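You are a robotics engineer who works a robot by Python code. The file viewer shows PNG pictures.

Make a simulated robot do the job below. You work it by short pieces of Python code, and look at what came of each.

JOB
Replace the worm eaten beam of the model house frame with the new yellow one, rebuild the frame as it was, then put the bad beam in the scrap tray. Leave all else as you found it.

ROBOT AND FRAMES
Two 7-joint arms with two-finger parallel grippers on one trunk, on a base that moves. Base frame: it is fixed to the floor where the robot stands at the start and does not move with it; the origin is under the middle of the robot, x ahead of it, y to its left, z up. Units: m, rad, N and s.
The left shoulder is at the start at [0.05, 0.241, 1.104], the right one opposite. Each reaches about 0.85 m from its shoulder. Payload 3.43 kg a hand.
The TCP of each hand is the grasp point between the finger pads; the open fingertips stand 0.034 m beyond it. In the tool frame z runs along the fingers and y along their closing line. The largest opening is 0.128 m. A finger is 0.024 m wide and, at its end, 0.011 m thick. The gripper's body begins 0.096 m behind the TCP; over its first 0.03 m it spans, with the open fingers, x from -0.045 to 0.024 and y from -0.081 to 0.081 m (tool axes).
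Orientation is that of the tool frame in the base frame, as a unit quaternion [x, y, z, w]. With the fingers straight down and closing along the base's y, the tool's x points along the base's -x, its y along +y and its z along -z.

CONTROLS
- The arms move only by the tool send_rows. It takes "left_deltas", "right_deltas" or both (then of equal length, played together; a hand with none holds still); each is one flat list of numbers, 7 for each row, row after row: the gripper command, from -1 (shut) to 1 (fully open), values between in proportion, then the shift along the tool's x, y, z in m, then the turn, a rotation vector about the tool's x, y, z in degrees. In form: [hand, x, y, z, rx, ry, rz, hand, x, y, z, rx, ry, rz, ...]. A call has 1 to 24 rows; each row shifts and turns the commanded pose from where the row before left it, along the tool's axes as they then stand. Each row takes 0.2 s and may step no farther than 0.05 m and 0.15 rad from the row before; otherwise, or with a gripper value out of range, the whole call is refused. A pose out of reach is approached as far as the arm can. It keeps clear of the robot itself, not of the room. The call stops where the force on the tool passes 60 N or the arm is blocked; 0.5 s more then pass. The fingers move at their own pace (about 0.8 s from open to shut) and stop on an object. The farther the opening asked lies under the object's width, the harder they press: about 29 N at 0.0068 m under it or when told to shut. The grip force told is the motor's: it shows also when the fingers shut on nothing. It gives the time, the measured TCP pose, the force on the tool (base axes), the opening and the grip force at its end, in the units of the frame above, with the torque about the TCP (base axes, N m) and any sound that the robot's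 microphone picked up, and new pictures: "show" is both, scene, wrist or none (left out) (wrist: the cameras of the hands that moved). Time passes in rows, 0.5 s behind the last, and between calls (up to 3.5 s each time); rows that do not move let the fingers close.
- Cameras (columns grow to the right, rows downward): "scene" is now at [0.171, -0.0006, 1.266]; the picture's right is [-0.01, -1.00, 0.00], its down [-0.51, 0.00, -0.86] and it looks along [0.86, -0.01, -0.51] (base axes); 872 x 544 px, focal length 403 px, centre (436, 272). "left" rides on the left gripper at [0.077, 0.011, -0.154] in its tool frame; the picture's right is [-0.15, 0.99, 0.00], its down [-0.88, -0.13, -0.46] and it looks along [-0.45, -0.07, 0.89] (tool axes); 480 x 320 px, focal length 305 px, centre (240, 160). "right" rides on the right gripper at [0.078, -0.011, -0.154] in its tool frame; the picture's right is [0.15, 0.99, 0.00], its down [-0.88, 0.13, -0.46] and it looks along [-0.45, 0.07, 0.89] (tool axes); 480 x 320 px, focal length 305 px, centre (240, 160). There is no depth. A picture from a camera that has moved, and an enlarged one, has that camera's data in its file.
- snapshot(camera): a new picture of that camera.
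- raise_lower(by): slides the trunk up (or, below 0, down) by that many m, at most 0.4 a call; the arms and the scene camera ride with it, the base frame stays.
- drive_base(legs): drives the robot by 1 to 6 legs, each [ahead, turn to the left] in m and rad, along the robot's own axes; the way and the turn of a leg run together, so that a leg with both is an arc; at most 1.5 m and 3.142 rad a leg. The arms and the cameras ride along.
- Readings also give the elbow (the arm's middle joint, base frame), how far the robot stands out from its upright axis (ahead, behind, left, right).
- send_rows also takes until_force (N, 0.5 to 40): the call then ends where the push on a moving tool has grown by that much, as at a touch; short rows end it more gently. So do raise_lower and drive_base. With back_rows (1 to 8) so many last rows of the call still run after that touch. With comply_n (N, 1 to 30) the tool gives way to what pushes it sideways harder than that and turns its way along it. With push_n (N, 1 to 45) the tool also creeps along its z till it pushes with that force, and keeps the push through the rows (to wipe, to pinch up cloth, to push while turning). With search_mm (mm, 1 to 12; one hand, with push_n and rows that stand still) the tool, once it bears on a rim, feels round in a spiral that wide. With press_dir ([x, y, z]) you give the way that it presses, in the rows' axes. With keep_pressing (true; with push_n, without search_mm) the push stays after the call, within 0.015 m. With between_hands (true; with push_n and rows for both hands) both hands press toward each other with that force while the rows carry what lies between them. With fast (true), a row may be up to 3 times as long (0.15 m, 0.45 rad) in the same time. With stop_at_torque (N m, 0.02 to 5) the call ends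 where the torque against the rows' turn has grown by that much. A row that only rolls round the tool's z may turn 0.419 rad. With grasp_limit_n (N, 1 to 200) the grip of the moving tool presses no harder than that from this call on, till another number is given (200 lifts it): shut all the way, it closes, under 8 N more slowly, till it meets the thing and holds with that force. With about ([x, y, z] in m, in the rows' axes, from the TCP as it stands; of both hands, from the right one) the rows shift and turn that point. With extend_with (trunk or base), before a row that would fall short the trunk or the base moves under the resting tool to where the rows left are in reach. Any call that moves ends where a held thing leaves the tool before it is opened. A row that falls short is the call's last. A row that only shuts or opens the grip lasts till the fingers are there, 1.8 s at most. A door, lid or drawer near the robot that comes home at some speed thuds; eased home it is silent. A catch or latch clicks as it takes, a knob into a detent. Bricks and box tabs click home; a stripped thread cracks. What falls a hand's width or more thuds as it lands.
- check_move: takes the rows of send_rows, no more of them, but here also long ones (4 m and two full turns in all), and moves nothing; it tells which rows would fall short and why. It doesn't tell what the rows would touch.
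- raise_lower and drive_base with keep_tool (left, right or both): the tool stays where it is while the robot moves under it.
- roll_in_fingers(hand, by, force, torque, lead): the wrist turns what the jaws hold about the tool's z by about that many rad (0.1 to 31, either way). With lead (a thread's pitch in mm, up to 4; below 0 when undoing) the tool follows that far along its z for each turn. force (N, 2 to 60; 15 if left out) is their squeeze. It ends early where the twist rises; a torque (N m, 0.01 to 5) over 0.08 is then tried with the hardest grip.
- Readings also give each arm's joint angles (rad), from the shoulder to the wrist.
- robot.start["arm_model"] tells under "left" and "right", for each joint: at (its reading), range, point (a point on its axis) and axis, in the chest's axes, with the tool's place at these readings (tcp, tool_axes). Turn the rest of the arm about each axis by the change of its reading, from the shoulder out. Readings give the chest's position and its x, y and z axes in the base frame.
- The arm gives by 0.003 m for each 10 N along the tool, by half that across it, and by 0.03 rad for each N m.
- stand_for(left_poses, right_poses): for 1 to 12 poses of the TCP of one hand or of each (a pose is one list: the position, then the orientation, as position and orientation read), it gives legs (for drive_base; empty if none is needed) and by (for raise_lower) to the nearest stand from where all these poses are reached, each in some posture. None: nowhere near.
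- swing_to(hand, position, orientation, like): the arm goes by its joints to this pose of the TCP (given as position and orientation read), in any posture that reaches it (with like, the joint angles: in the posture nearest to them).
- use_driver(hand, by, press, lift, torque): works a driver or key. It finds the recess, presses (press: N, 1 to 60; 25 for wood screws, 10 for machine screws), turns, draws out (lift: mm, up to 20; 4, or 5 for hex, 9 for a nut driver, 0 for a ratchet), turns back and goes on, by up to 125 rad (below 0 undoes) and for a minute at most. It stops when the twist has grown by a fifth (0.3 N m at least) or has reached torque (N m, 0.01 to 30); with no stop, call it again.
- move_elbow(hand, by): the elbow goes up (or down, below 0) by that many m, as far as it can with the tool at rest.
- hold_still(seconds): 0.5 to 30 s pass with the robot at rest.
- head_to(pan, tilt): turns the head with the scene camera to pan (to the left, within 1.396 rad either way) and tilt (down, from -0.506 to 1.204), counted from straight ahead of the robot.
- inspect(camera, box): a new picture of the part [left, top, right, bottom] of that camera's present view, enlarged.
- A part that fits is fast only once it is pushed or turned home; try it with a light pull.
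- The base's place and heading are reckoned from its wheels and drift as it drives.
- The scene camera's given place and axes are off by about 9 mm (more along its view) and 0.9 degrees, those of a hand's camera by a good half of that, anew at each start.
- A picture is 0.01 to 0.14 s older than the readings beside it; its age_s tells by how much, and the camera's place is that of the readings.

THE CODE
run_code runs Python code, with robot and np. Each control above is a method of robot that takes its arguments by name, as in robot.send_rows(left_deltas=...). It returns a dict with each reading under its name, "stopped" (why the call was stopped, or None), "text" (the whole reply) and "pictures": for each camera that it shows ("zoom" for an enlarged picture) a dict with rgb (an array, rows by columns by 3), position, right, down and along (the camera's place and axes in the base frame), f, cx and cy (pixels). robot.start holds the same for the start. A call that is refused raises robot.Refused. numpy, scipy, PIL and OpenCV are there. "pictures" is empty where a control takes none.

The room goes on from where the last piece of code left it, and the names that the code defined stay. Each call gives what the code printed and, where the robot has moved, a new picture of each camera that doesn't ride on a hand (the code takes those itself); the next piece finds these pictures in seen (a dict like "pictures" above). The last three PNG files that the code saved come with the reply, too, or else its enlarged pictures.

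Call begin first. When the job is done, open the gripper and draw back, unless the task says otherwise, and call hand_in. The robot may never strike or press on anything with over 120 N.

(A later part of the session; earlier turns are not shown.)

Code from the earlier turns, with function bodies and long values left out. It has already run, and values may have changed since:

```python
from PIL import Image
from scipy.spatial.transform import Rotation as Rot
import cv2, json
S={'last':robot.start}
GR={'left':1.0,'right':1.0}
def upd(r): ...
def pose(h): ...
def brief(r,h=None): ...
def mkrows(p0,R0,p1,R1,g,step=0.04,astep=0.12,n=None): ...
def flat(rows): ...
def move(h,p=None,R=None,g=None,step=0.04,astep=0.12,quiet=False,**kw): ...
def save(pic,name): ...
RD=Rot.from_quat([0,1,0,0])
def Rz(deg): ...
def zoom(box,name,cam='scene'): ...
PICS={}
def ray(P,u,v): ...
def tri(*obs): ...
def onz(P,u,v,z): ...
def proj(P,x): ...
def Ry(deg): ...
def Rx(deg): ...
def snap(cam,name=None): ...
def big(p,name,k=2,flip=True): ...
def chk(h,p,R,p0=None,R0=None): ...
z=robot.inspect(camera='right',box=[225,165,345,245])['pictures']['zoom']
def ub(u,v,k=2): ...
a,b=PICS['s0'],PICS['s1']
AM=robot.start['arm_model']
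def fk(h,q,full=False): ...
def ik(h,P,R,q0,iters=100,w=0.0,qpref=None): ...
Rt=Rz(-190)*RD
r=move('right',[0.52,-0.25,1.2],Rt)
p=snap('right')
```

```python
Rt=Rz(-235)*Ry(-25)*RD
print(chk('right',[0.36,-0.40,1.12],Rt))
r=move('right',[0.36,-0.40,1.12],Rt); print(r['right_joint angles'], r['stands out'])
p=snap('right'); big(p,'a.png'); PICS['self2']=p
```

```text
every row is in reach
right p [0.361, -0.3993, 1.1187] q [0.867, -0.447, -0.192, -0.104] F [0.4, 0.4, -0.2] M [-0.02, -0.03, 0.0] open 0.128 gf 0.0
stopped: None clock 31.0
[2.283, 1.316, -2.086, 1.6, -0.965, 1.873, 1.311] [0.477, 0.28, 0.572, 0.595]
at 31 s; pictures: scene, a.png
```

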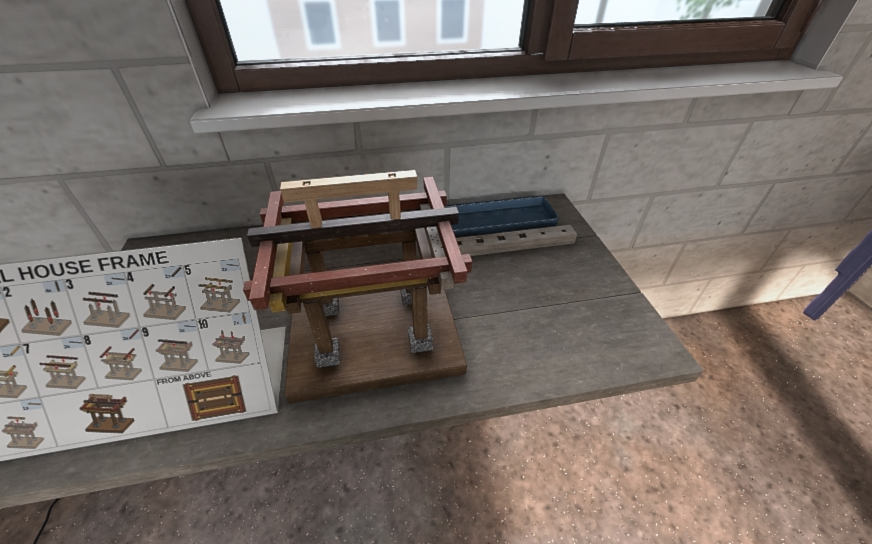

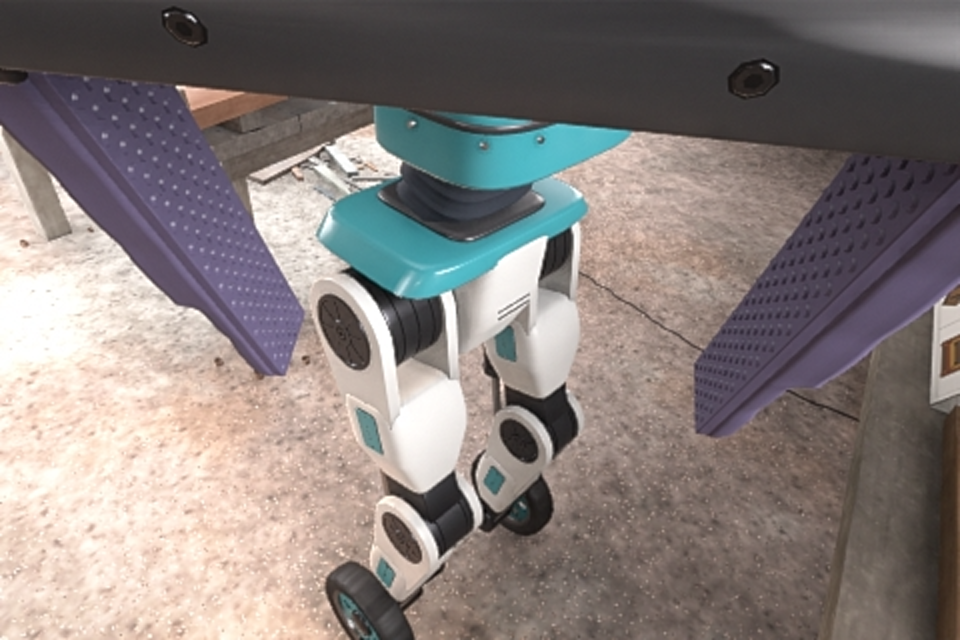

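```python
from scipy.optimize import least_squares
p=PICS['self2']
def symm(a,b):
    f=lambda x: np.r_[proj(p,[x[0],-x[1],x[2]])-ub(*a),proj(p,[x[0],x[1],x[2]])-ub(*b)]
    s=least_squares(f,[0.1,0.15,0.8]);return s.x,s.fun
print('pelvis',symm((425,297),(586,218)))
print('knee',symm((437,555),(582,410)))
print('chest low',symm((485,188),(630,138)))
Rt=Rz(-10)*Ry(-45)*RD
r=move('right',[0.38,-0.38,1.08],Rz(-120)*RD)
r=move('right',[0.36,-0.36,0.95],Rz(-40)*Ry(-20)*RD); print(r['right_joint angles'])
r=upd(robot.raise_lower(by=-0.2)); print(r['stands out'],r['left_position'],r['right_position'])
```

```text
pelvis (array([0.0749, 0.1443, 0.8414]), array([-0.7431, -1.374 ,  0.9461,  1.7494]))
knee (array([0.1346, 0.179 , 0.4732]), array([ 1.7215,  1.9306, -2.1793, -2.444 ]))
chest low (array([0.1239, 0.1191, 0.9758]), array([-0.996 , -2.3139,  1.2583,  2.9233]))
right p [0.3811, -0.3811, 1.0802] q [0.865, 0.501, -0.003, -0.001] F [0.2, -0.2, -0.3] M [0.01, 0.0, -0.05] open 0.128 gf 0.2
stopped: None clock 34.8
right p [0.3601, -0.359, 0.9483] q [0.337, 0.925, -0.062, 0.163] F [-0.7, -0.4, -0.7] M [-0.01, -0.02, 0.0] open 0.128 gf 0.1
stopped: None clock 37.8
[1.962, 1.372, -2.21, 2.386, -2.058, 1.403, -1.368]
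[0.426, 0.28, 0.572, 0.608] [0.3399, 0.3979, 1.0881] [0.3606, -0.3605, 0.7502]
at 41 s; pictures: scene
```

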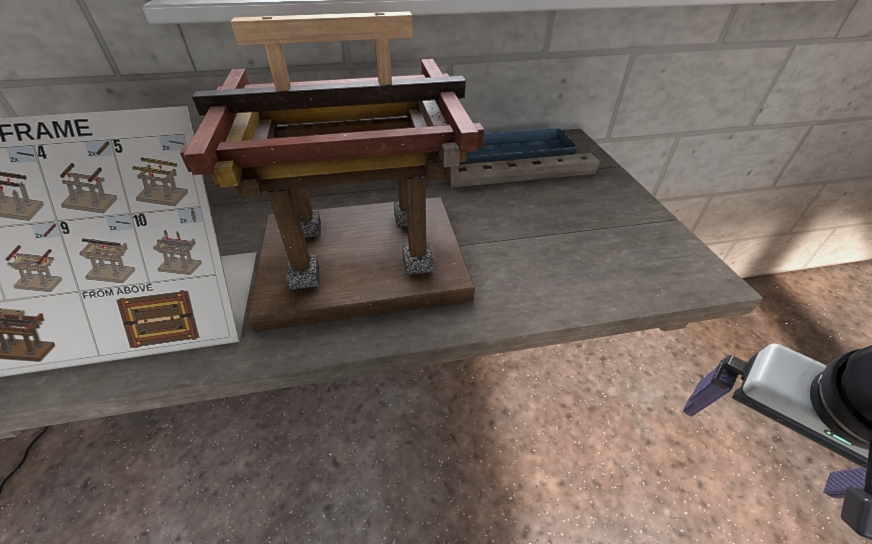

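```python
PICS['s2']=seen['scene']
PICS['s2a']=zoom([175,0,335,210],'b.png'); PICS['s2b']=zoom([335,0,495,200],'c.png')
Rt=Rz(0)*Ry(-50)*RD
print(chk('right',[0.40,-0.30,0.58],Rt))
r=move('right',[0.40,-0.30,0.58],Rt); print(r['right_joint angles'], r['stands out'])
p=snap('right'); big(p,'a.png')
```

```text
right hand would fall short: row 1 (row 1: joint 5 at its end (1 is at the shoulder); short by 0.092 m and 0.436 rad; another posture of the arm reaches the last pose; with extend_with the robot looks for a place from which the rows are in reach)
right p [0.3802, -0.3279, 0.6633] q [0.166, 0.937, -0.033, 0.304] F [0.3, -0.5, 0.1] M [-0.04, -0.02, 0.0] open 0.128 gf 0.1
stopped: None clock 42.1
[1.302, 1.314, -2.04, 2.379, -2.864, 1.19, -1.297] [0.433, 0.28, 0.573, 0.601]
at 42 s; pictures: scene, b.png, c.png, a.png
```

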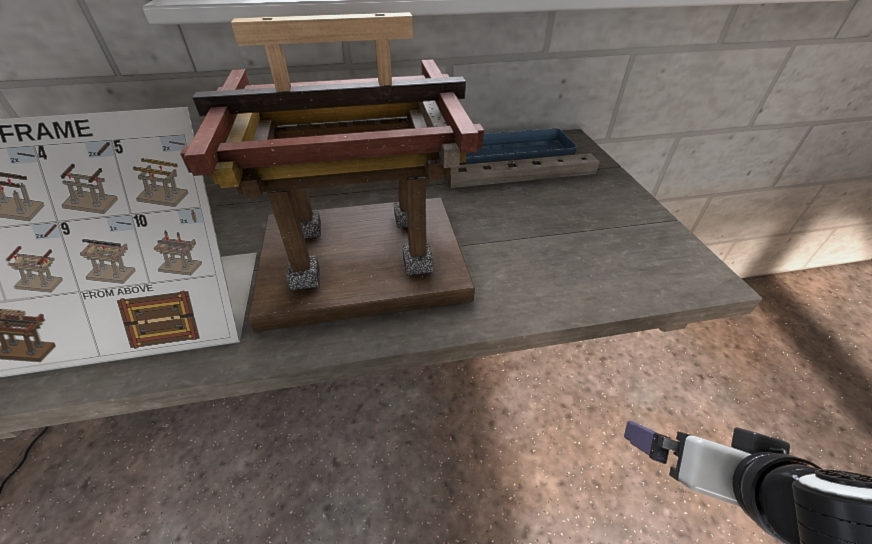

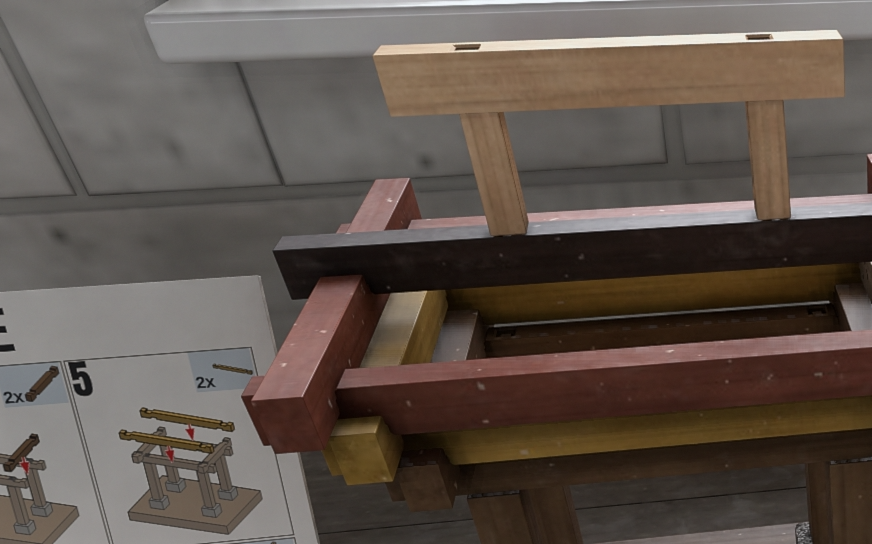

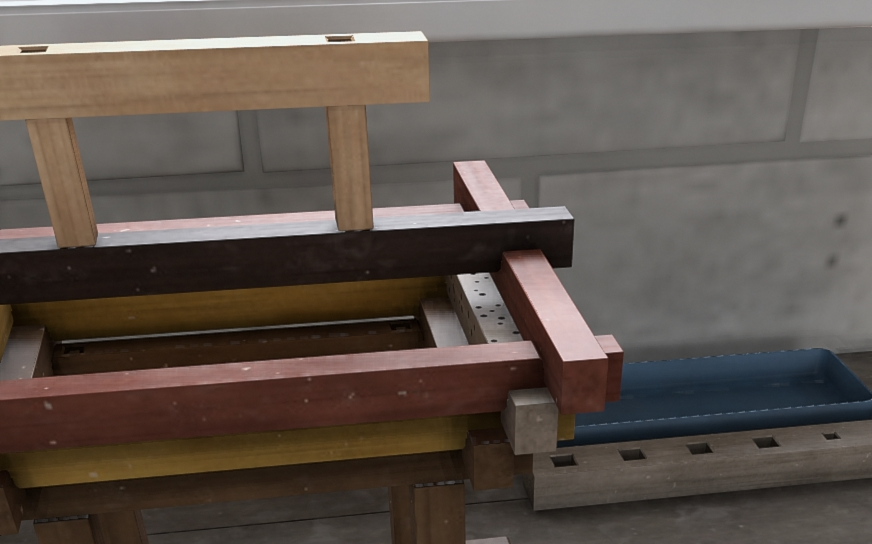

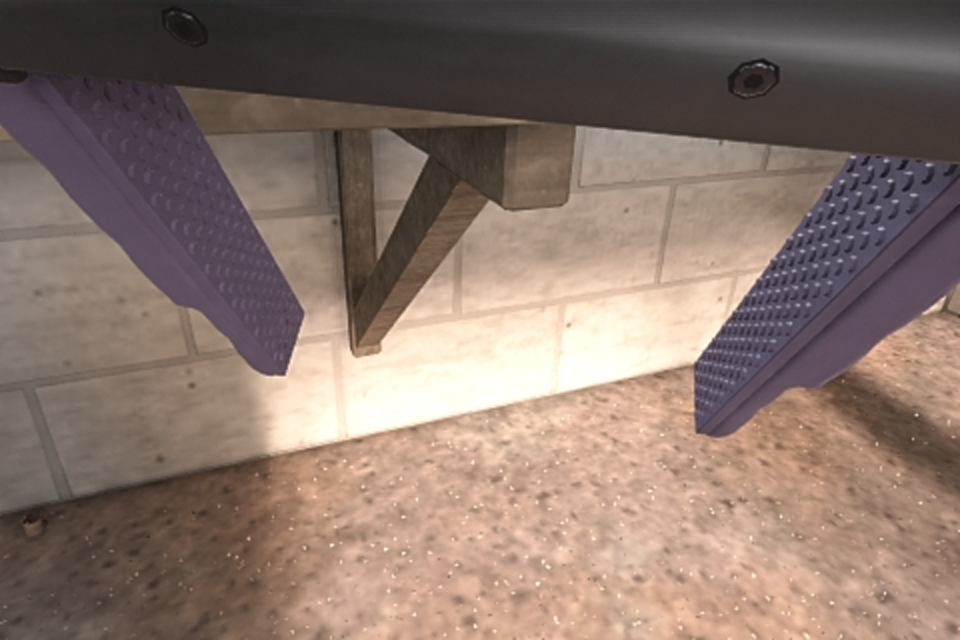

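```python
r=move('right',[0.36,-0.36,0.78],Rz(-40)*Ry(-20)*RD)
r=upd(robot.raise_lower(by=0.15))
r=move('right',[0.33,-0.25,1.12],Rz(-60)*RD); print(r['right_joint angles'], r['stands out'],r['chest position'])
TH=np.radians(10.0)
RT=Rz(10.0)
def T2B(p): return RT.apply(p)
def B2T(p): return RT.inv().apply(p)
BOX={'table':[0.491,1.118,-0.59,0.62,0.68,0.712],'wall':[1.118,2,-3,3,0,1.03],'win':[1.118,2,-3,3,1.03,2],'sill':[1.04,1.2,-1.25,0.33,1.0,1.03],
 'frame':[0.56,0.83,-0.17,0.17,0.7,0.98],'ridge':[0.68,0.71,-0.17,0.17,0.9,1.07],'tray':[0.97,1.09,-0.52,-0.21,0.7,0.745],'rack':[0.9,0.94,-0.53,-0.2,0.7,0.74],'sheet':[0.55,0.76,0.19,0.6,0.7,0.975]}
def sdf(P,skip=()):
    out=np.full(len(P),9.0);who=np.array(['']*len(P),dtype=object)
    for k,b in BOX.items():
        if k in skip: continue
        lo=np.array(b[0::2]);hi=np.array(b[1::2])
        d=np.maximum(lo-P,P-hi);s=np.linalg.norm(np.maximum(d,0),axis=1)+np.minimum(d.max(1),0)
        m=s<out;out[m]=s[m];who[m]=k
    return out,who
HANDPTS=np.array([[x,y,z] for x in(-0.045,0.024) for y in(-0.085,0,0.085) for z in(-0.096,-0.16)]+[[0.1,y,z] for y in(-0.035,0.035) for z in(-0.14,-0.18)])
def armclear(h,q,cp,Rc):
    P,Rt,pts,axs=fk(h,q,True)
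    L=np.r_[np.linspace(pts[1],pts[3],6),np.linspace(pts[3],pts[5],7),np.linspace(pts[5],P-Rt[:,2]*0.16,3)]
    d,w=sdf(Rc.apply(L)+cp);d=d-0.058
    i=d.argmin();return d[i],w[i]
def handclear(P,R):
    d,w=sdf(R.apply(HANDPTS)+P);i=d.argmin();return d[i],w[i]
beam_c=np.array([1.07,-0.006,0.722]); ba=np.array([-0.051,0.226,0]);ba/=np.linalg.norm(ba)
byaw=np.degrees(np.arctan2(ba[1],ba[0]));print(byaw)
for s in (0,-0.03):
  for roll in (0,15,25,35):
    for pit in (20,35,50):
        out=[]
        for flip in (0,180):
            R=Rz(byaw)*Rx(roll)*Ry(-pit)*RD*Rz(flip)
            P=beam_c+ba*s
            w=P-R.apply([0,0,0.236]);d,n=handclear(P,R);dw,nw=sdf(w[None])
            out.append((round(d,3),n))
        print(s,roll,pit,w,out,round(dw[0]-0.058,3),nw[0])
```

```text
right p [0.3652, -0.3591, 0.7788] q [0.335, 0.927, -0.056, 0.162] F [0.2, -0.1, -0.4] M [0.01, 0.0, 0.01] open 0.128 gf 0.1
stopped: None clock 43.5
right p [0.3293, -0.2505, 1.1219] q [0.498, 0.867, 0.004, 0.001] F [1.0, -0.1, 0.2] M [-0.01, 0.0, 0.0] open 0.128 gf 0.0
stopped: None clock 47.7
[1.995, 1.054, -1.386, 2.115, -1.082, 1.911, -0.929] [0.406, 0.28, 0.573, 0.565] [0.0006, 0.0004, 1.1742]
102.71657410465899
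0 0 20 [ 1.0878 -0.0847  0.9438] [(np.float64(-0.052), 'wall'), (np.float64(-0.056), 'wall')] -0.028 wall
0 0 35 [ 1.0998 -0.138   0.9153] [(np.float64(-0.059), 'wall'), (np.float64(-0.063), 'wall')] -0.04 wall
0 0 50 [ 1.1098 -0.1824  0.8737] [(np.float64(-0.065), 'wall'), (np.float64(-0.068), 'wall')] -0.05 wall
0 15 20 [ 1.1438 -0.0721  0.9362] [(np.float64(-0.085), 'wall'), (np.float64(-0.088), 'wall')] -0.084 wall
0 15 35 [ 1.1486 -0.127   0.9087] [(np.float64(-0.086), 'wall'), (np.float64(-0.087), 'wall')] -0.089 wall
0 15 50 [ 1.1481 -0.1737  0.8685] [(np.float64(-0.087), 'wall'), (np.float64(-0.086), 'wall')] -0.088 wall
0 25 20 [ 1.1792 -0.0641  0.923 ] [(np.float64(-0.103), 'wall'), (np.float64(-0.104), 'wall')] -0.119 wall
0 25 35 [ 1.1795 -0.1201  0.8972] [(np.float64(-0.104), 'wall'), (np.float64(-0.103), 'wall')] -0.119 wall
0 25 50 [ 1.1723 -0.1682  0.8595] [(np.float64(-0.104), 'wall'), (np.float64(-0.101), 'wall')] -0.112 wall
0 35 20 [ 1.2118 -0.0567  0.9037] [(np.float64(-0.116), 'wall'), (np.float64(-0.117), 'wall')] -0.152 wall
0 35 35 [ 1.208  -0.1136  0.8804] [(np.float64(-0.12), 'wall'), (np.float64(-0.117), 'wall')] -0.148 wall
0 35 50 [ 1.1947 -0.1632  0.8463] [(np.float64(-0.117), 'wall'), (np.float64(-0.111), 'wall')] -0.135 wall
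-0.03 0 20 [ 1.0944 -0.114   0.9438] [(np.float64(-0.059), 'wall'), (np.float64(-0.063), 'wall')] -0.034 wall
-0.03 0 35 [ 1.1064 -0.1673  0.9153] [(np.float64(-0.066), 'wall'), (np.float64(-0.07), 'wall')] -0.046 wall
-0.03 0 50 [ 1.1164 -0.2116  0.8737] [(np.float64(-0.072), 'wall'), (np.float64(-0.075), 'wall')] -0.056 wall
-0.03 15 20 [ 1.1504 -0.1014  0.9362] [(np.float64(-0.092), 'wall'), (np.float64(-0.094), 'wall')] -0.09 wall
-0.03 15 35 [ 1.1552 -0.1563  0.9087] [(np.float64(-0.093), 'wall'), (np.float64(-0.094), 'wall')] -0.095 wall
-0.03 15 50 [ 1.1547 -0.203   0.8685] [(np.float64(-0.094), 'wall'), (np.float64(-0.093), 'wall')] -0.095 wall
-0.03 25 20 [ 1.1858 -0.0934  0.923 ] [(np.float64(-0.109), 'wall'), (np.float64(-0.111), 'wall')] -0.126 wall
-0.03 25 35 [ 1.1861 -0.1493  0.8972] [(np.float64(-0.111), 'wall'), (np.float64(-0.109), 'wall')] -0.126 wall
-0.03 25 50 [ 1.1789 -0.1975  0.8595] [(np.float64(-0.111), 'wall'), (np.float64(-0.107), 'wall')] -0.119 wall
-0.03 35 20 [ 1.2185 -0.086   0.9037] [(np.float64(-0.123), 'wall'), (np.float64(-0.123), 'wall')] -0.158 wall
-0.03 35 35 [ 1.2146 -0.1429  0.8804] [(np.float64(-0.126), 'wall'), (np.float64(-0.123), 'wall')] -0.155 wall
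-0.03 35 50 [ 1.2013 -0.1925  0.8463] [(np.float64(-0.124), 'wall'), (np.float64(-0.118), 'wall')] -0.141 wall
at 48 s; pictures: scene
```

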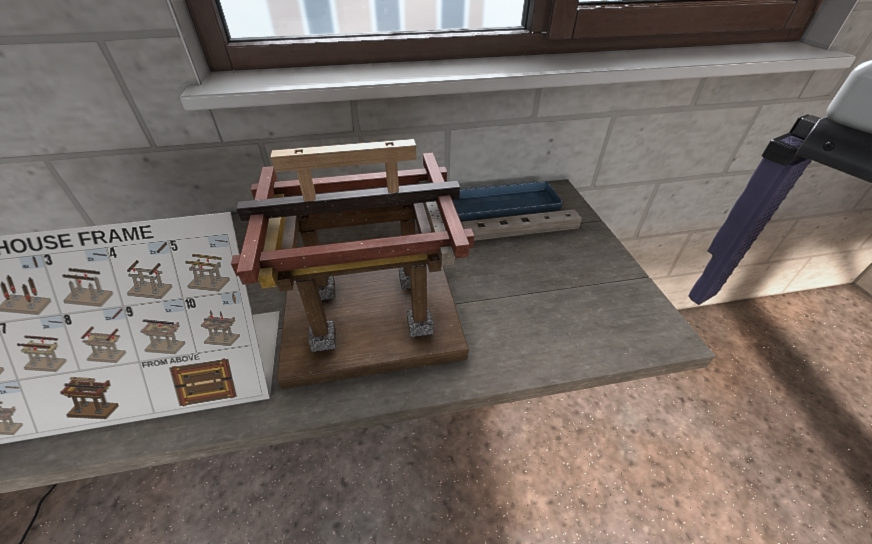

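```python
for s in (0,):
  for roll in (-25,-35,-45):
    for pit in (20,35,50):
        out=[]
        for flip in (0,180):
            R=Rz(byaw)*Rx(roll)*Ry(-pit)*RD*Rz(flip)
            P=beam_c+ba*s
            w=P-R.apply([0,0,0.236]);d,n=handclear(P,R);dw,nw=sdf(w[None])
            out.append((round(float(d),3),n))
        print(s,roll,pit,w,out,round(dw[0]-0.058,3),nw[0])
import time
rng=np.random.default_rng(0)
def best_ik(h,P,R,cp,hd,seeds):
    Rc=Rz(hd);Pl=Rc.inv().apply(P-cp);Rl=Rc.inv()*R;res=[]
    rg=np.array(AM[h]['range'])
    for q0 in seeds:
        q,e=ik(h,Pl,Rl,q0,iters=40)
        if e<1e-3:
            c,w=armclear(h,q,cp,Rc);m=np.minimum(q-rg[:,0],rg[:,1]-q).min()
            res.append((round(float(c),3),w,round(float(m),2),q))
    return res
seeds=[[2.0,0.7,-1.7,1.2,-1.2,1.5,-1.4],[2.0,0.7,-1.7,1.2,-1.2,1.5,1.4],[1.2,0.5,-0.8,1.0,-1.0,1.0,-1],[1.2,0.5,-0.8,1.0,-1.0,1.0,1.5]]
R=Rz(byaw)*Rx(-35)*Ry(-35)*RD
for cp,hd in [((0.68,-0.80,1.1),90),((0.72,-0.80,1.1),90),((0.30,-0.35,1.1),40),((0.30,-0.3,1.1),50),((0.30,-0.25,1.1),30),((0.33,-0.15,1.1),0)]:
    for flip in (0,180):
        print(cp,hd,flip,best_ik('right',beam_c,R*Rz(flip),np.array(cp),hd,seeds)[:2])
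```

```text
0 -25 20 [ 0.9963 -0.1054  0.923 ] [(-0.006, 'wall'), (-0.013, 'wall')] 0.031 sill
0 -25 35 [ 1.0201 -0.156   0.8972] [(-0.017, 'wall'), (-0.026, 'wall')] 0.04 wall
0 -25 50 [ 1.0473 -0.1965  0.8595] [(-0.029, 'wall'), (-0.038, 'wall')] 0.013 wall
0 -35 20 [ 0.9637 -0.1127  0.9037] [(0.014, 'wall'), (0.005, 'wall')] 0.065 sill
0 -35 35 [ 0.9916 -0.1625  0.8804] [(-0.0, 'wall'), (-0.011, 'wall')] 0.068 wall
0 -35 50 [ 1.0249 -0.2015  0.8463] [(-0.015, 'wall'), (-0.027, 'wall')] 0.035 wall
0 -45 20 [ 0.9348 -0.1193  0.8788] [(0.008, 'table'), (0.003, 'table')] 0.047 frame
0 -45 35 [ 0.9665 -0.1681  0.8587] [(-0.004, 'table'), (-0.013, 'table')] 0.063 tray
0 -45 50 [ 1.0052 -0.206   0.8293] [(-0.013, 'table'), (-0.014, 'wall')] 0.026 tray
(0.68, -0.8, 1.1) 90 0 []
(0.68, -0.8, 1.1) 90 180 []
(0.72, -0.8, 1.1) 90 0 []
(0.72, -0.8, 1.1) 90 180 []
(0.3, -0.35, 1.1) 40 0 []
(0.3, -0.35, 1.1) 40 180 []
(0.3, -0.3, 1.1) 50 0 [(0.043, 'wall', 0.72, array([ 1.1759,  0.7229, -1.6201,  0.7562, -1.1065,  0.3478,  1.7047])), (0.043, 'wall', 0.11, array([ 1.462 ,  0.6077, -2.4602,  0.7561,  0.3748,  0.2457,  0.8505]))]
(0.3, -0.3, 1.1) 50 180 [(0.043, 'wall', 0.72, array([ 1.1675,  0.7232, -1.5984,  0.7565, -1.1309,  0.3536, -1.428 ])), (0.043, 'wall', 0.72, array([ 1.1582,  0.7233, -1.5743,  0.7565, -1.1568,  0.3602, -1.4195]))]
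(0.3, -0.25, 1.1) 30 0 []
(0.3, -0.25, 1.1) 30 180 []
(0.33, -0.15, 1.1) 0 0 []
(0.33, -0.15, 1.1) 0 180 []
at 48 s; pictures: none, as the robot has not moved
```

```python
r=upd(robot.head_to(pan=-1.39,tilt=0.6)); p=r['pictures']['scene']; save(p,'a.png'); PICS['rt']=p
r=upd(robot.head_to(pan=1.39,tilt=0.6)); p=r['pictures']['scene']; save(p,'b.png'); PICS['lt']=p
r=upd(robot.head_to(pan=0,tilt=0.7))
```

```text
at 54 s; pictures: scene, a.png, b.png
```

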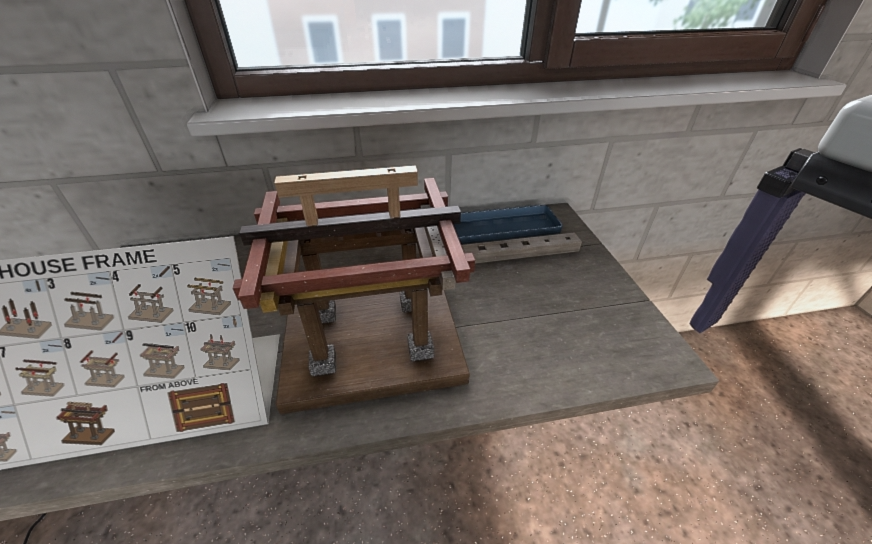

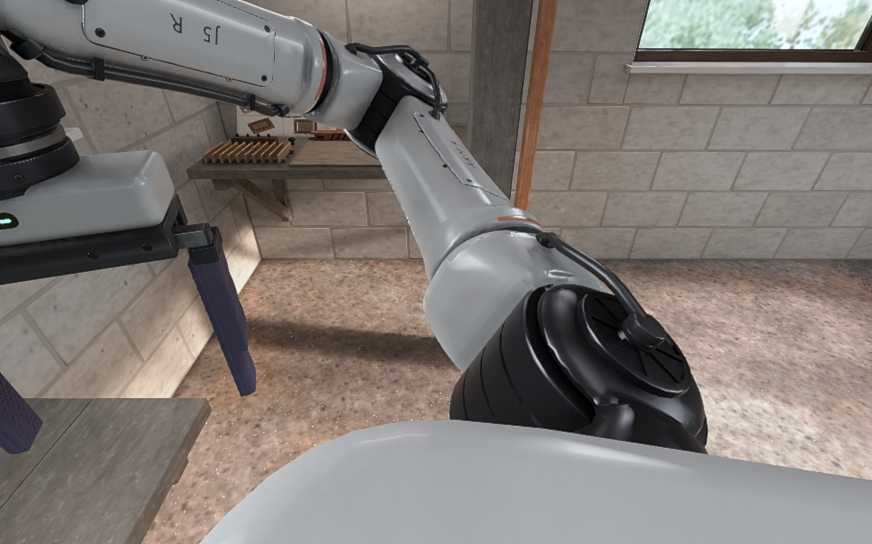

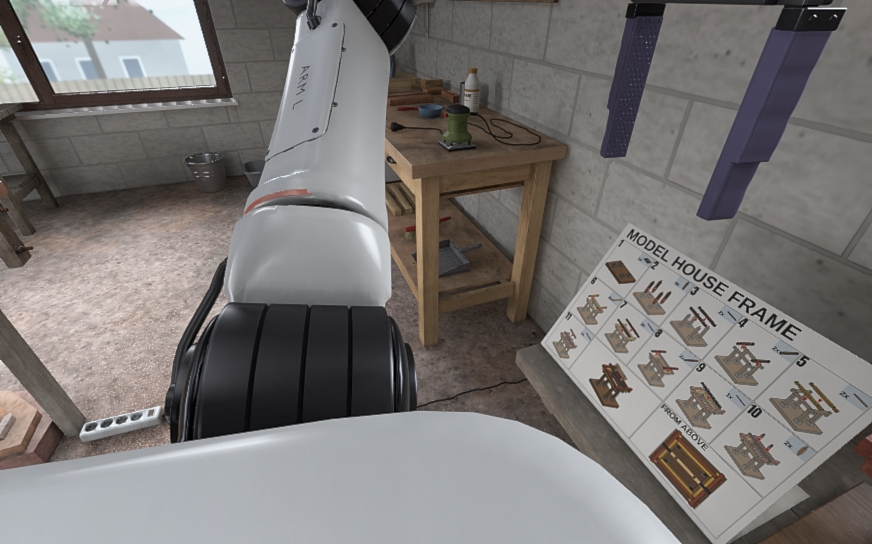

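```python
r=move('right',[0.36,-0.22,1.17],Rz(-70)*RD)
r=upd(robot.raise_lower(by=0.03))
r=upd(robot.drive_base(legs=[[0,np.radians(-65)],[0.42,0],[0,np.radians(125)],[0.13,0]])); print(r['text'])
r=upd(robot.head_to(pan=-0.5,tilt=0.8)); PICS['s3']=r['pictures']['scene']
print(B2T(r['chest position']))
```

```text
right p [0.3575, -0.2175, 1.1683] q [0.575, 0.818, -0.005, -0.001] F [-0.9, -1.3, -0.2] M [0.01, 0.01, 0.0] open 0.128 gf 0.0
stopped: None clock 55.3
clock: 67.9
left_position: [0.0998, 0.2389, 1.2665]
left_orientation: [-0.485, 0.875, 0.001, 0.0]
left_ft_force: [1.0, -0.7, 0.6]
left_moment: [-0.03, 0.0, 0.01]
left_opening: 0.1279
left_grip_force: 0.0
left_joint angles: [2.957, 1.045, -2.367, 1.635, -0.955, 2.014, -2.676]
left_elbow: [-0.1196, 0.0874, 1.3632]
right_position: [0.63, -0.0728, 1.1983]
right_orientation: [0.108, 0.994, -0.004, 0.001]
right_ft_force: [0.4, 0.5, -0.5]
right_moment: [0.03, 0.02, -0.01]
right_opening: 0.128
right_grip_force: 0.1
right_joint angles: [2.229, 0.864, -1.588, 1.899, -0.993, 1.881, -0.796]
right_elbow: [0.7668, -0.3212, 1.3331]
trunk travel left (down, up): [-0.373, 0.028]
robot x, y, heading: [0.2559, -0.2629, 1.011]
stands out: [0.44, 0.28, 0.572, 0.525]
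chest position: [0.255, -0.2622, 1.2021]
chest axes: [[0.5324, 0.8465, -0.0005], [-0.8465, 0.5324, 0.0], [0.0003, 0.0004, 1.0]]
head pan, tilt: [0.002, 0.7]
[ 0.2057 -0.3024  1.2021]
at 69 s; pictures: scene
```

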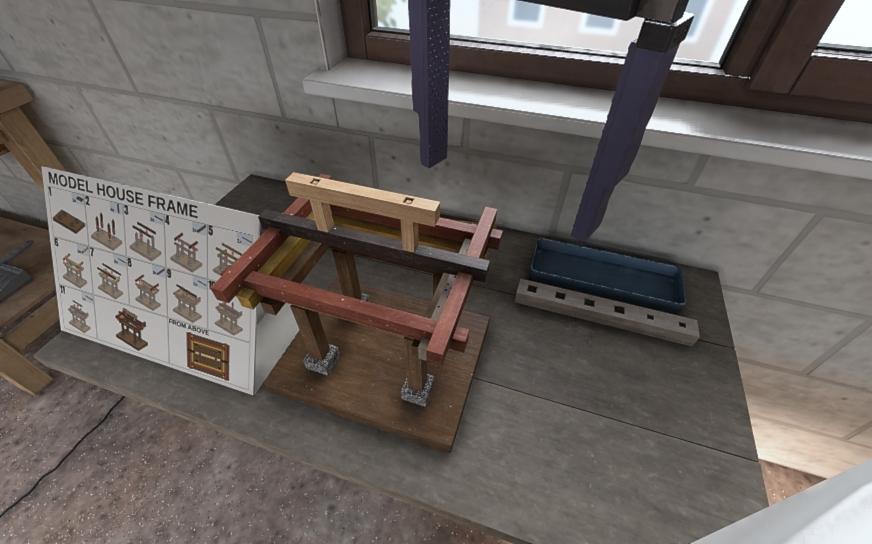

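```python
p=PICS['s3']
for n,u,v,z in [('BR',718,272,.712),('BL',251,175,.712),('FL',35,355,.712),('front',300,461,.712),('front',490,540,.712),('right',768,503,.712),('base FR',451,451,.712),('ridgeL',315.5,181,1.064),('ridgeR',408,200.5,1.064),('sill',303,80,1.027),('sill',872,155,1.027)]:
    print(n,B2T(onz(p,u,v,z)))
def TP(u,v,z): return T2B([u,v,z])
def TR(R): return RT*R
Rt=TR(Rz(45)*Ry(-10)*RD*Rz(180))
Rt=TR(Rz(40)*Ry(-10)*RD)
print(chk('right',TP(0.85,-0.3,1.05),Rt))
```

```text
BR [ 1.1166 -0.5981  0.712 ]
BL [1.1058 0.6033 0.712 ]
FL [0.4784 0.597  0.712 ]
front [0.4767 0.0427 0.712 ]
front [ 0.4725 -0.2489  0.712 ]
right [ 0.6425 -0.6043  0.712 ]
base FR [ 0.5646 -0.1655  0.712 ]
ridgeL [0.6893 0.058  1.064 ]
ridgeR [ 0.689  -0.0639  1.064 ]
sill [1.0483 0.3115 1.027 ]
sill [ 1.0741 -0.6605  1.027 ]
every row is in reach
at 69 s; pictures: scene
```

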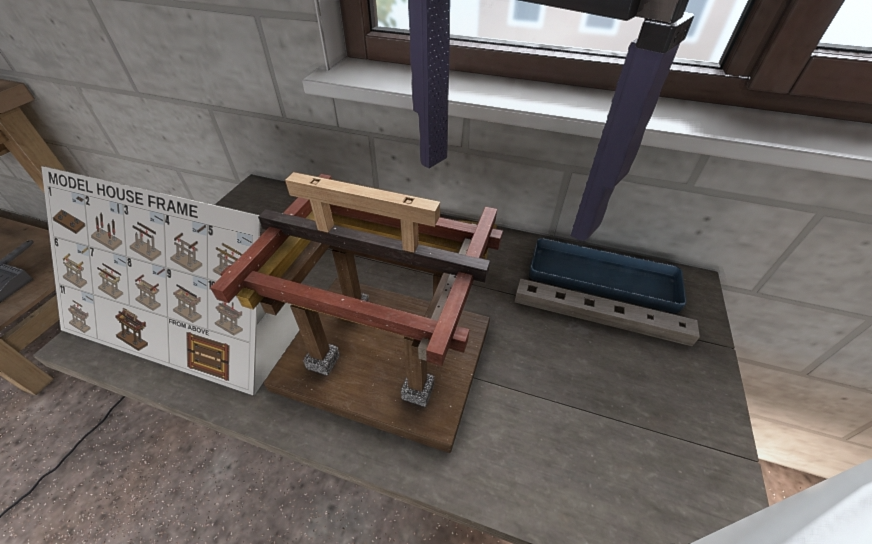

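```python
r=upd(robot.drive_base(legs=[[0.04,0]])); print(r['stopped'],B2T(r['chest position']),r['robot x, y, heading'])
r=move('right',TP(0.70,-0.30,1.17),TR(Rz(20)*RD))
r=move('right',TP(0.88,-0.28,1.0),TR(Rz(50)*Ry(-15)*RD)); print(r['right_joint angles'],B2T(r['right_elbow']))
p=snap('right'); big(p,'a.png'); PICS['r1']=p
```

```text
None [ 0.2324 -0.2718  1.202 ] [0.274, -0.2265, 1.008]
right p [0.7403, -0.1762, 1.1694] q [-0.26, 0.966, 0.004, 0.001] F [1.0, -0.3, -0.2] M [-0.02, 0.01, 0.0] open 0.128 gf 0.0
stopped: None clock 72.2
right p [0.9193, -0.1204, 1.0013] q [-0.497, 0.858, 0.061, 0.11] F [0.5, 0.2, -0.7] M [-0.01, 0.01, -0.04] open 0.128 gf 0.1
stopped: None clock 74.2
[2.255, 1.525, -2.19, 1.805, -1.592, 1.379, -2.906] [ 0.6953 -0.5797  1.2152]
at 74 s; pictures: scene, a.png
```

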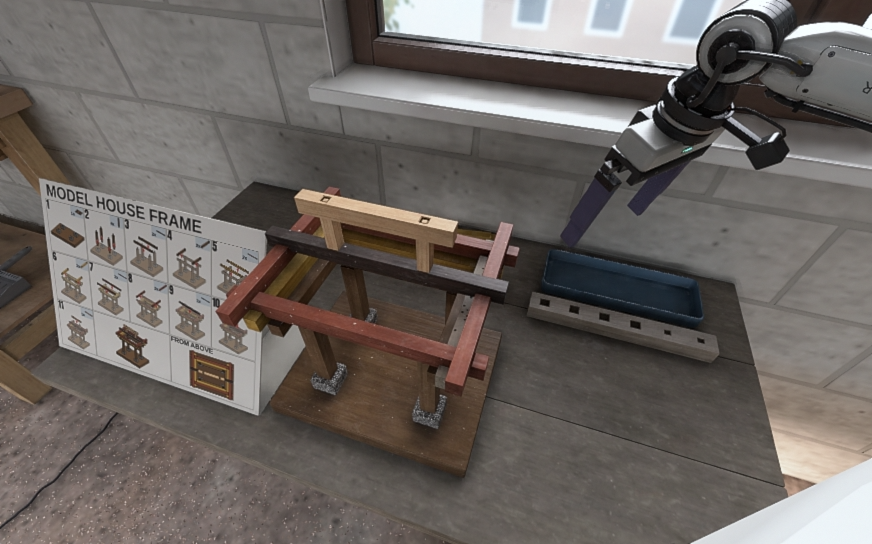

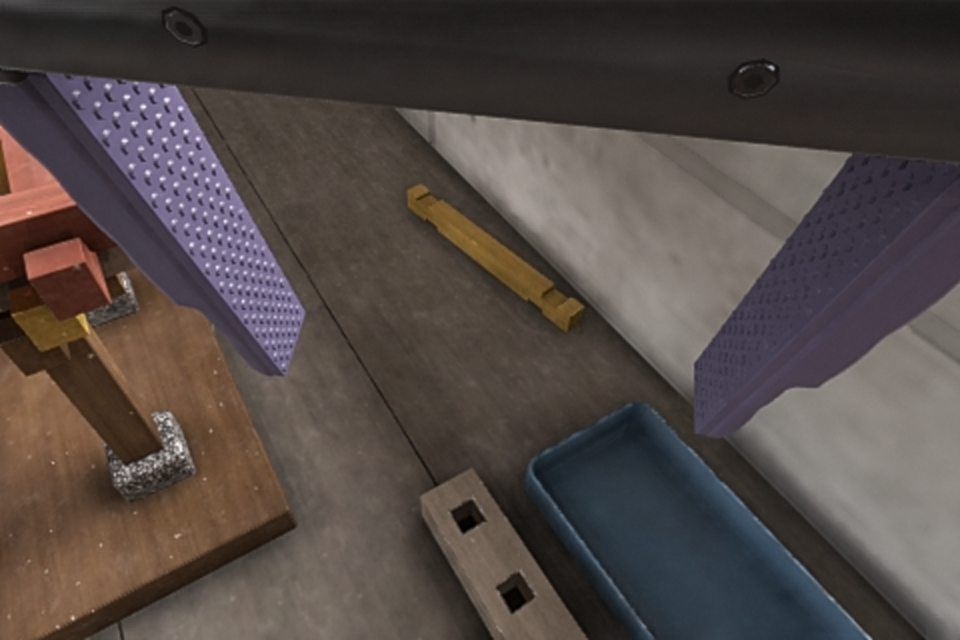

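```python
def zoomh(cam,box,name=None,k=2):
    z=robot.inspect(camera=cam,box=[int(b) for b in box])['pictures']['zoom']
    z=flipP(z,k)
    if name: save(z,name)
    return z
def flipP(p,k=2):
    # upright, scaled copy with consistent camera data (pixel centres at integer coords +0.5)
    im=cv2.resize(p['rgb'],None,fx=k,fy=k,interpolation=cv2.INTER_CUBIC)[::-1,::-1].copy()
    H,W=im.shape[:2]
    return dict(rgb=im,position=np.array(p['position']),right=-np.array(p['right']),down=-np.array(p['down']),along=np.array(p['along']),f=p['f']*k,cx=W-p['cx']*k,cy=H-p['cy']*k)
def snaph(cam,name=None,k=2):
    z=flipP(robot.snapshot(camera=cam)['pictures'][cam],k)
    if name: save(z,name)
    return z
A=zoomh('right',[150,130,310,240],'a.png')
r=move('right',TP(0.93,-0.17,0.92),TR(Rz(50)*Ry(-25)*RD)); print(r['right_joint angles'],B2T(r['right_elbow']))
B=snaph('right','b.png')
```

```text
right p [0.9442, -0.0066, 0.9201] q [-0.488, 0.845, 0.11, 0.19] F [-0.1, 0.3, -0.6] M [0.01, -0.03, -0.01] open 0.128 gf 0.1
stopped: None clock 75.5
[1.913, 1.229, -2.204, 1.62, -1.639, 0.84, -2.754] [ 0.7348 -0.5027  1.2233]
at 75 s; pictures: scene, a.png, b.png
```

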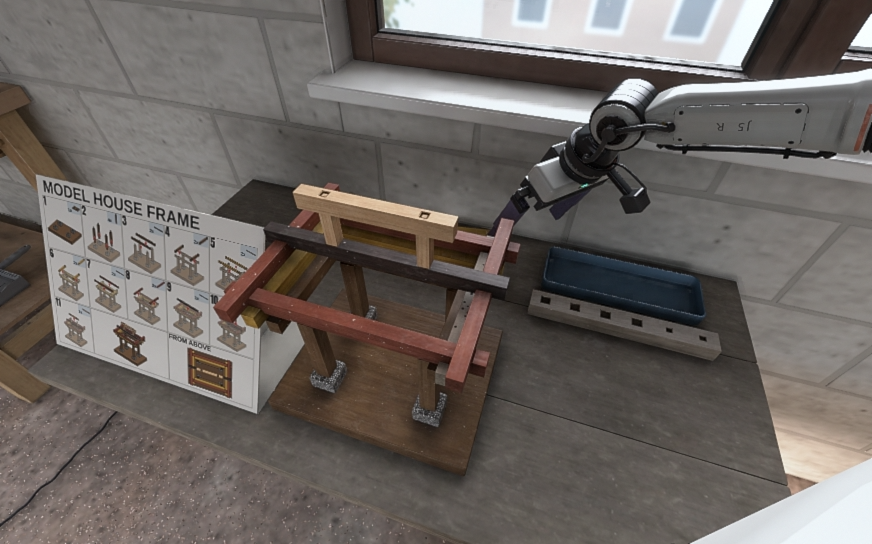

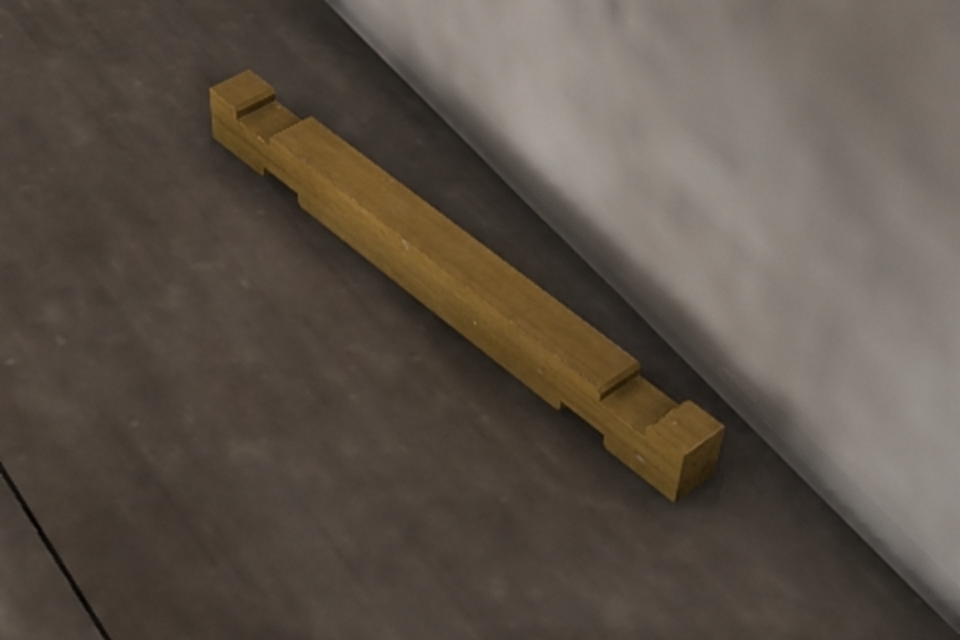

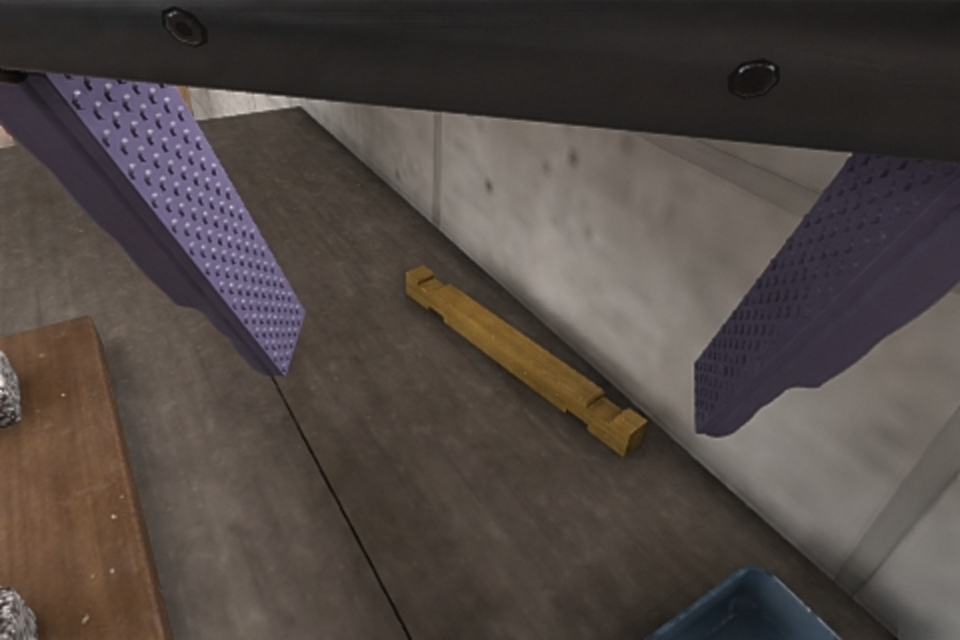

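```python
for n,a,b in [('LTF',(210,89),(405,273)),('LTB',(250,70),(424,266)),('RTF',(683,456),(630,435)),('RTB',(725,427),(648,420)),('RBF',(675,501),(622,457))]:
    x,e=tri((A,*a),(B,*b));print(n,B2T(x),e, B2T(onz(A,*a,0.737)),B2T(onz(B,*b,0.737)))
for P_,pts in [(A,[(330,3),(600,275),(955,628)]),(B,[(302,107),(440,228),(700,462),(835,578)])]:
    for uv in pts: print(B2T(onz(P_,*uv,0.712)))
R1=flipP(PICS['r1'])
for n,a,b in [('base BR top',(213,325),(92,317)),('tray BL',(636,403),(750,568))]:
    x,e=tri((R1,*a),(B,*b));print(n,B2T(x),e)
print(B2T(pose('right')[0]))
```

```text
LTF [1.0516 0.1236 0.7264] [0.0016, 0.0016] [1.0466 0.1093 0.737 ] [1.0435 0.1107 0.737 ]
LTB [1.0692 0.1229 0.7292] [0.0008, 0.0008] [1.0647 0.1125 0.737 ] [1.0631 0.1131 0.737 ]
RTF [ 1.0904 -0.1174  0.7327] [0.0007, 0.0007] [ 1.0881 -0.1195  0.737 ] [ 1.0862 -0.1206  0.737 ]
RTB [ 1.1074 -0.1157  0.7356] [0.0003, 0.0003] [ 1.1066 -0.1163  0.737 ] [ 1.1059 -0.1168  0.737 ]
RBF [ 1.0972 -0.1119  0.7016] [0.0011, 0.0011] [ 1.0751 -0.1325  0.737 ] [ 1.0692 -0.1314  0.737 ]
[1.1303 0.1682 0.712 ]
[ 1.1316 -0.0204  0.712 ]
[ 1.1341 -0.1984  0.712 ]
[1.1249 0.6047 0.712 ]
[1.1306 0.2039 0.712 ]
[ 1.1316 -0.1476  0.712 ]
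[ 1.1349 -0.2443  0.712 ]
base BR top [ 0.8321 -0.2128  0.9762] [0.0126, 0.0126]
tray BL [ 1.0712 -0.2219  0.7462] [0.0009, 0.0009]
[ 0.9287 -0.1705  0.9201]
at 75 s; pictures: none, as the robot has not moved
```

```python
BOX['table']=[0.475,1.13,-0.60,0.61,0.675,0.708];BOX['wall'][0]=1.128;BOX['win'][0]=1.128;BOX['sill'][0]=1.045
def chest():
    r=S['last'];return np.array(r['chest position']),Rot.from_matrix(np.array(r['chest axes']).T)
print(chest()[1].as_euler('xyz',degrees=True), S['last']['robot x, y, heading'])
r=move('right',TP(0.92,-0.27,0.95),TR(Rz(45)*Ry(-25)*RD))
Rt=TR(Rz(-70)*Ry(-20)*RD)
print(chk('left',TP(0.42,-0.05,1.12),Rt))
```

```text
[-0.0068  0.0009 57.8325] [0.2741, -0.2263, 1.008]
right p [0.9531, -0.107, 0.9495] q [-0.449, 0.866, 0.101, 0.193] F [0.1, -0.4, 0.5] M [0.0, -0.01, 0.01] open 0.128 gf 0.0
stopped: None clock 76.5
left hand would fall short: row 1 (row 1: joint 6, 7 at its end (1 is at the shoulder); short by 0.096 m and 0.489 rad; another posture of the arm reaches the last pose; with extend_with the robot looks for a place from which the rows are in reach)
at 76 s; pictures: scene
```

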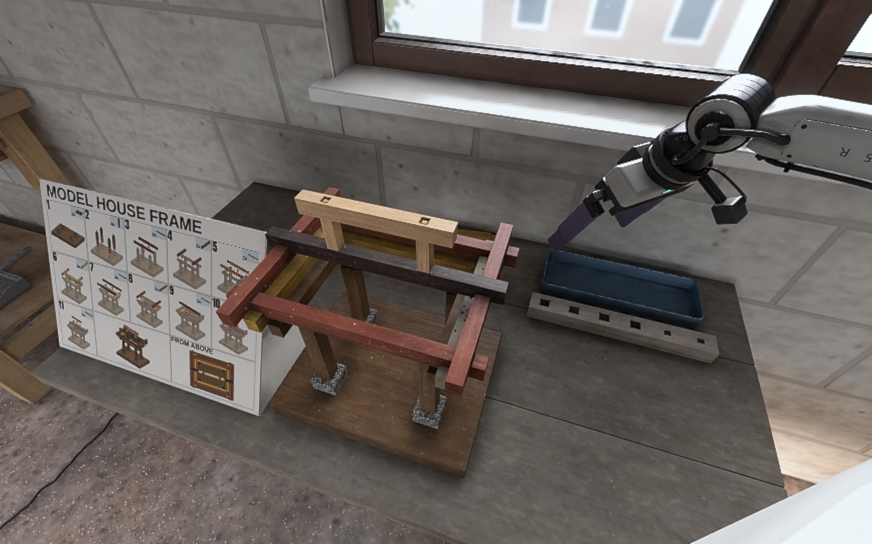

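```python
print(B2T(pose('left')[0]))
r=move('left',TP(0.30,0.12,1.18),TR(Rz(48+90)*RD)); print(r['left_joint angles'])
r=move('left',TP(0.40,0.03,1.12),TR(Rz(48+210)*Ry(-5)*RD)); print(r['left_joint angles'])
L=snaph('left','a.png')
```

```text
[0.1662 0.2452 1.2667]
left p [0.2734, 0.1684, 1.1783] q [0.961, -0.276, -0.002, -0.001] F [0.0, 0.0, 0.9] M [-0.02, -0.04, 0.0] open 0.1279 gf 0.0
stopped: None clock 79.8
[2.628, 0.84, -2.077, 2.03, -0.843, 1.611, -0.545]
left p [0.3889, 0.101, 1.121] q [0.719, 0.693, -0.03, 0.031] F [-0.5, 0.2, -0.7] M [-0.02, -0.03, 0.0] open 0.1279 gf 0.1
stopped: None clock 83.8
[2.578, 0.382, -2.189, 1.955, -0.625, 1.215, 1.6]
at 84 s; pictures: scene, a.png
```

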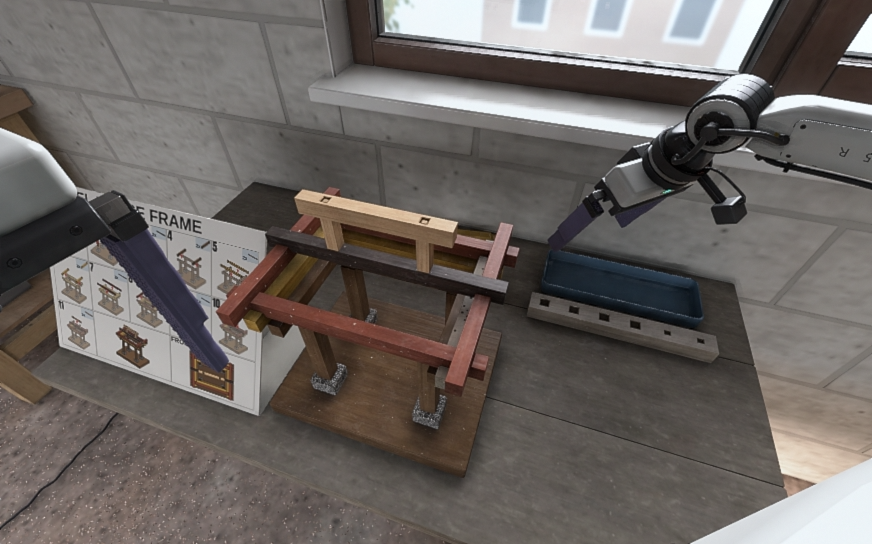

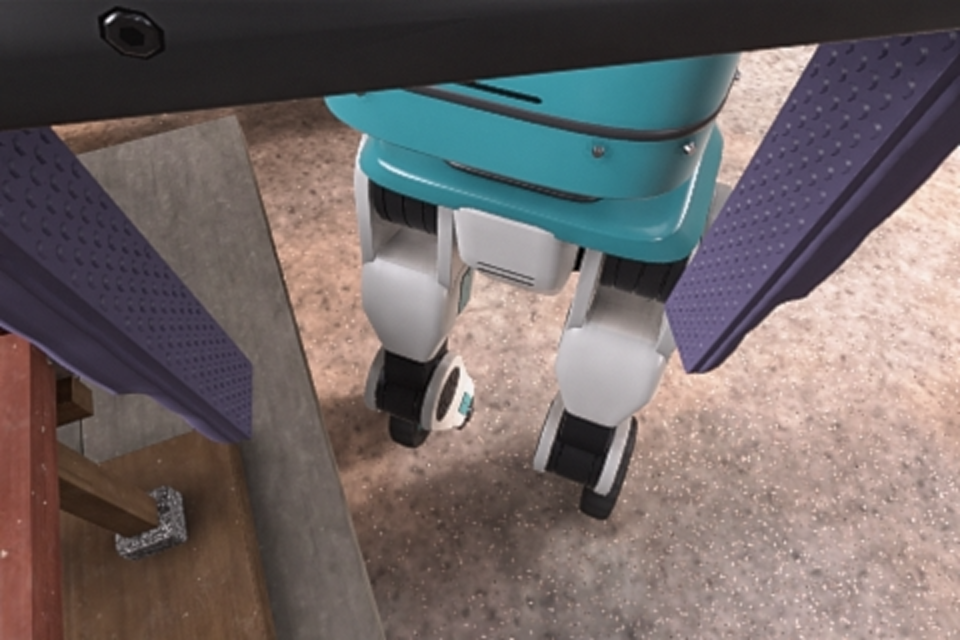

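```python
for uv,z in [((235,117),.708),((280,275),.708),((382,635),.708),((356,190),0.77),((362,280),0.68),((365,160),0.82),((326,100),0.98)]: print(uv,B2T(onz(L,*uv,z)))
r=upd(robot.raise_lower(by=-0.08,keep_tool='both')); print(r['stopped'],B2T(r['chest position']),r['right_joint angles'])
L=snaph('left','a.png')
```

```text
(235, 117) [ 0.5163 -0.6481  0.708 ]
(280, 275) [ 0.5086 -0.3542  0.708 ]
(382, 635) [0.4986 0.0424 0.708 ]
(356, 190) [ 0.3981 -0.3885  0.77  ]
(362, 280) [ 0.4221 -0.3347  0.68  ]
(365, 160) [ 0.3819 -0.3758  0.82  ]
(326, 100) [ 0.4099 -0.2697  0.98  ]
None [ 0.2332 -0.2732  1.1234] [2.047, 1.574, -1.915, 1.799, -1.665, 1.279, -2.85]
at 86 s; pictures: scene, a.png
```

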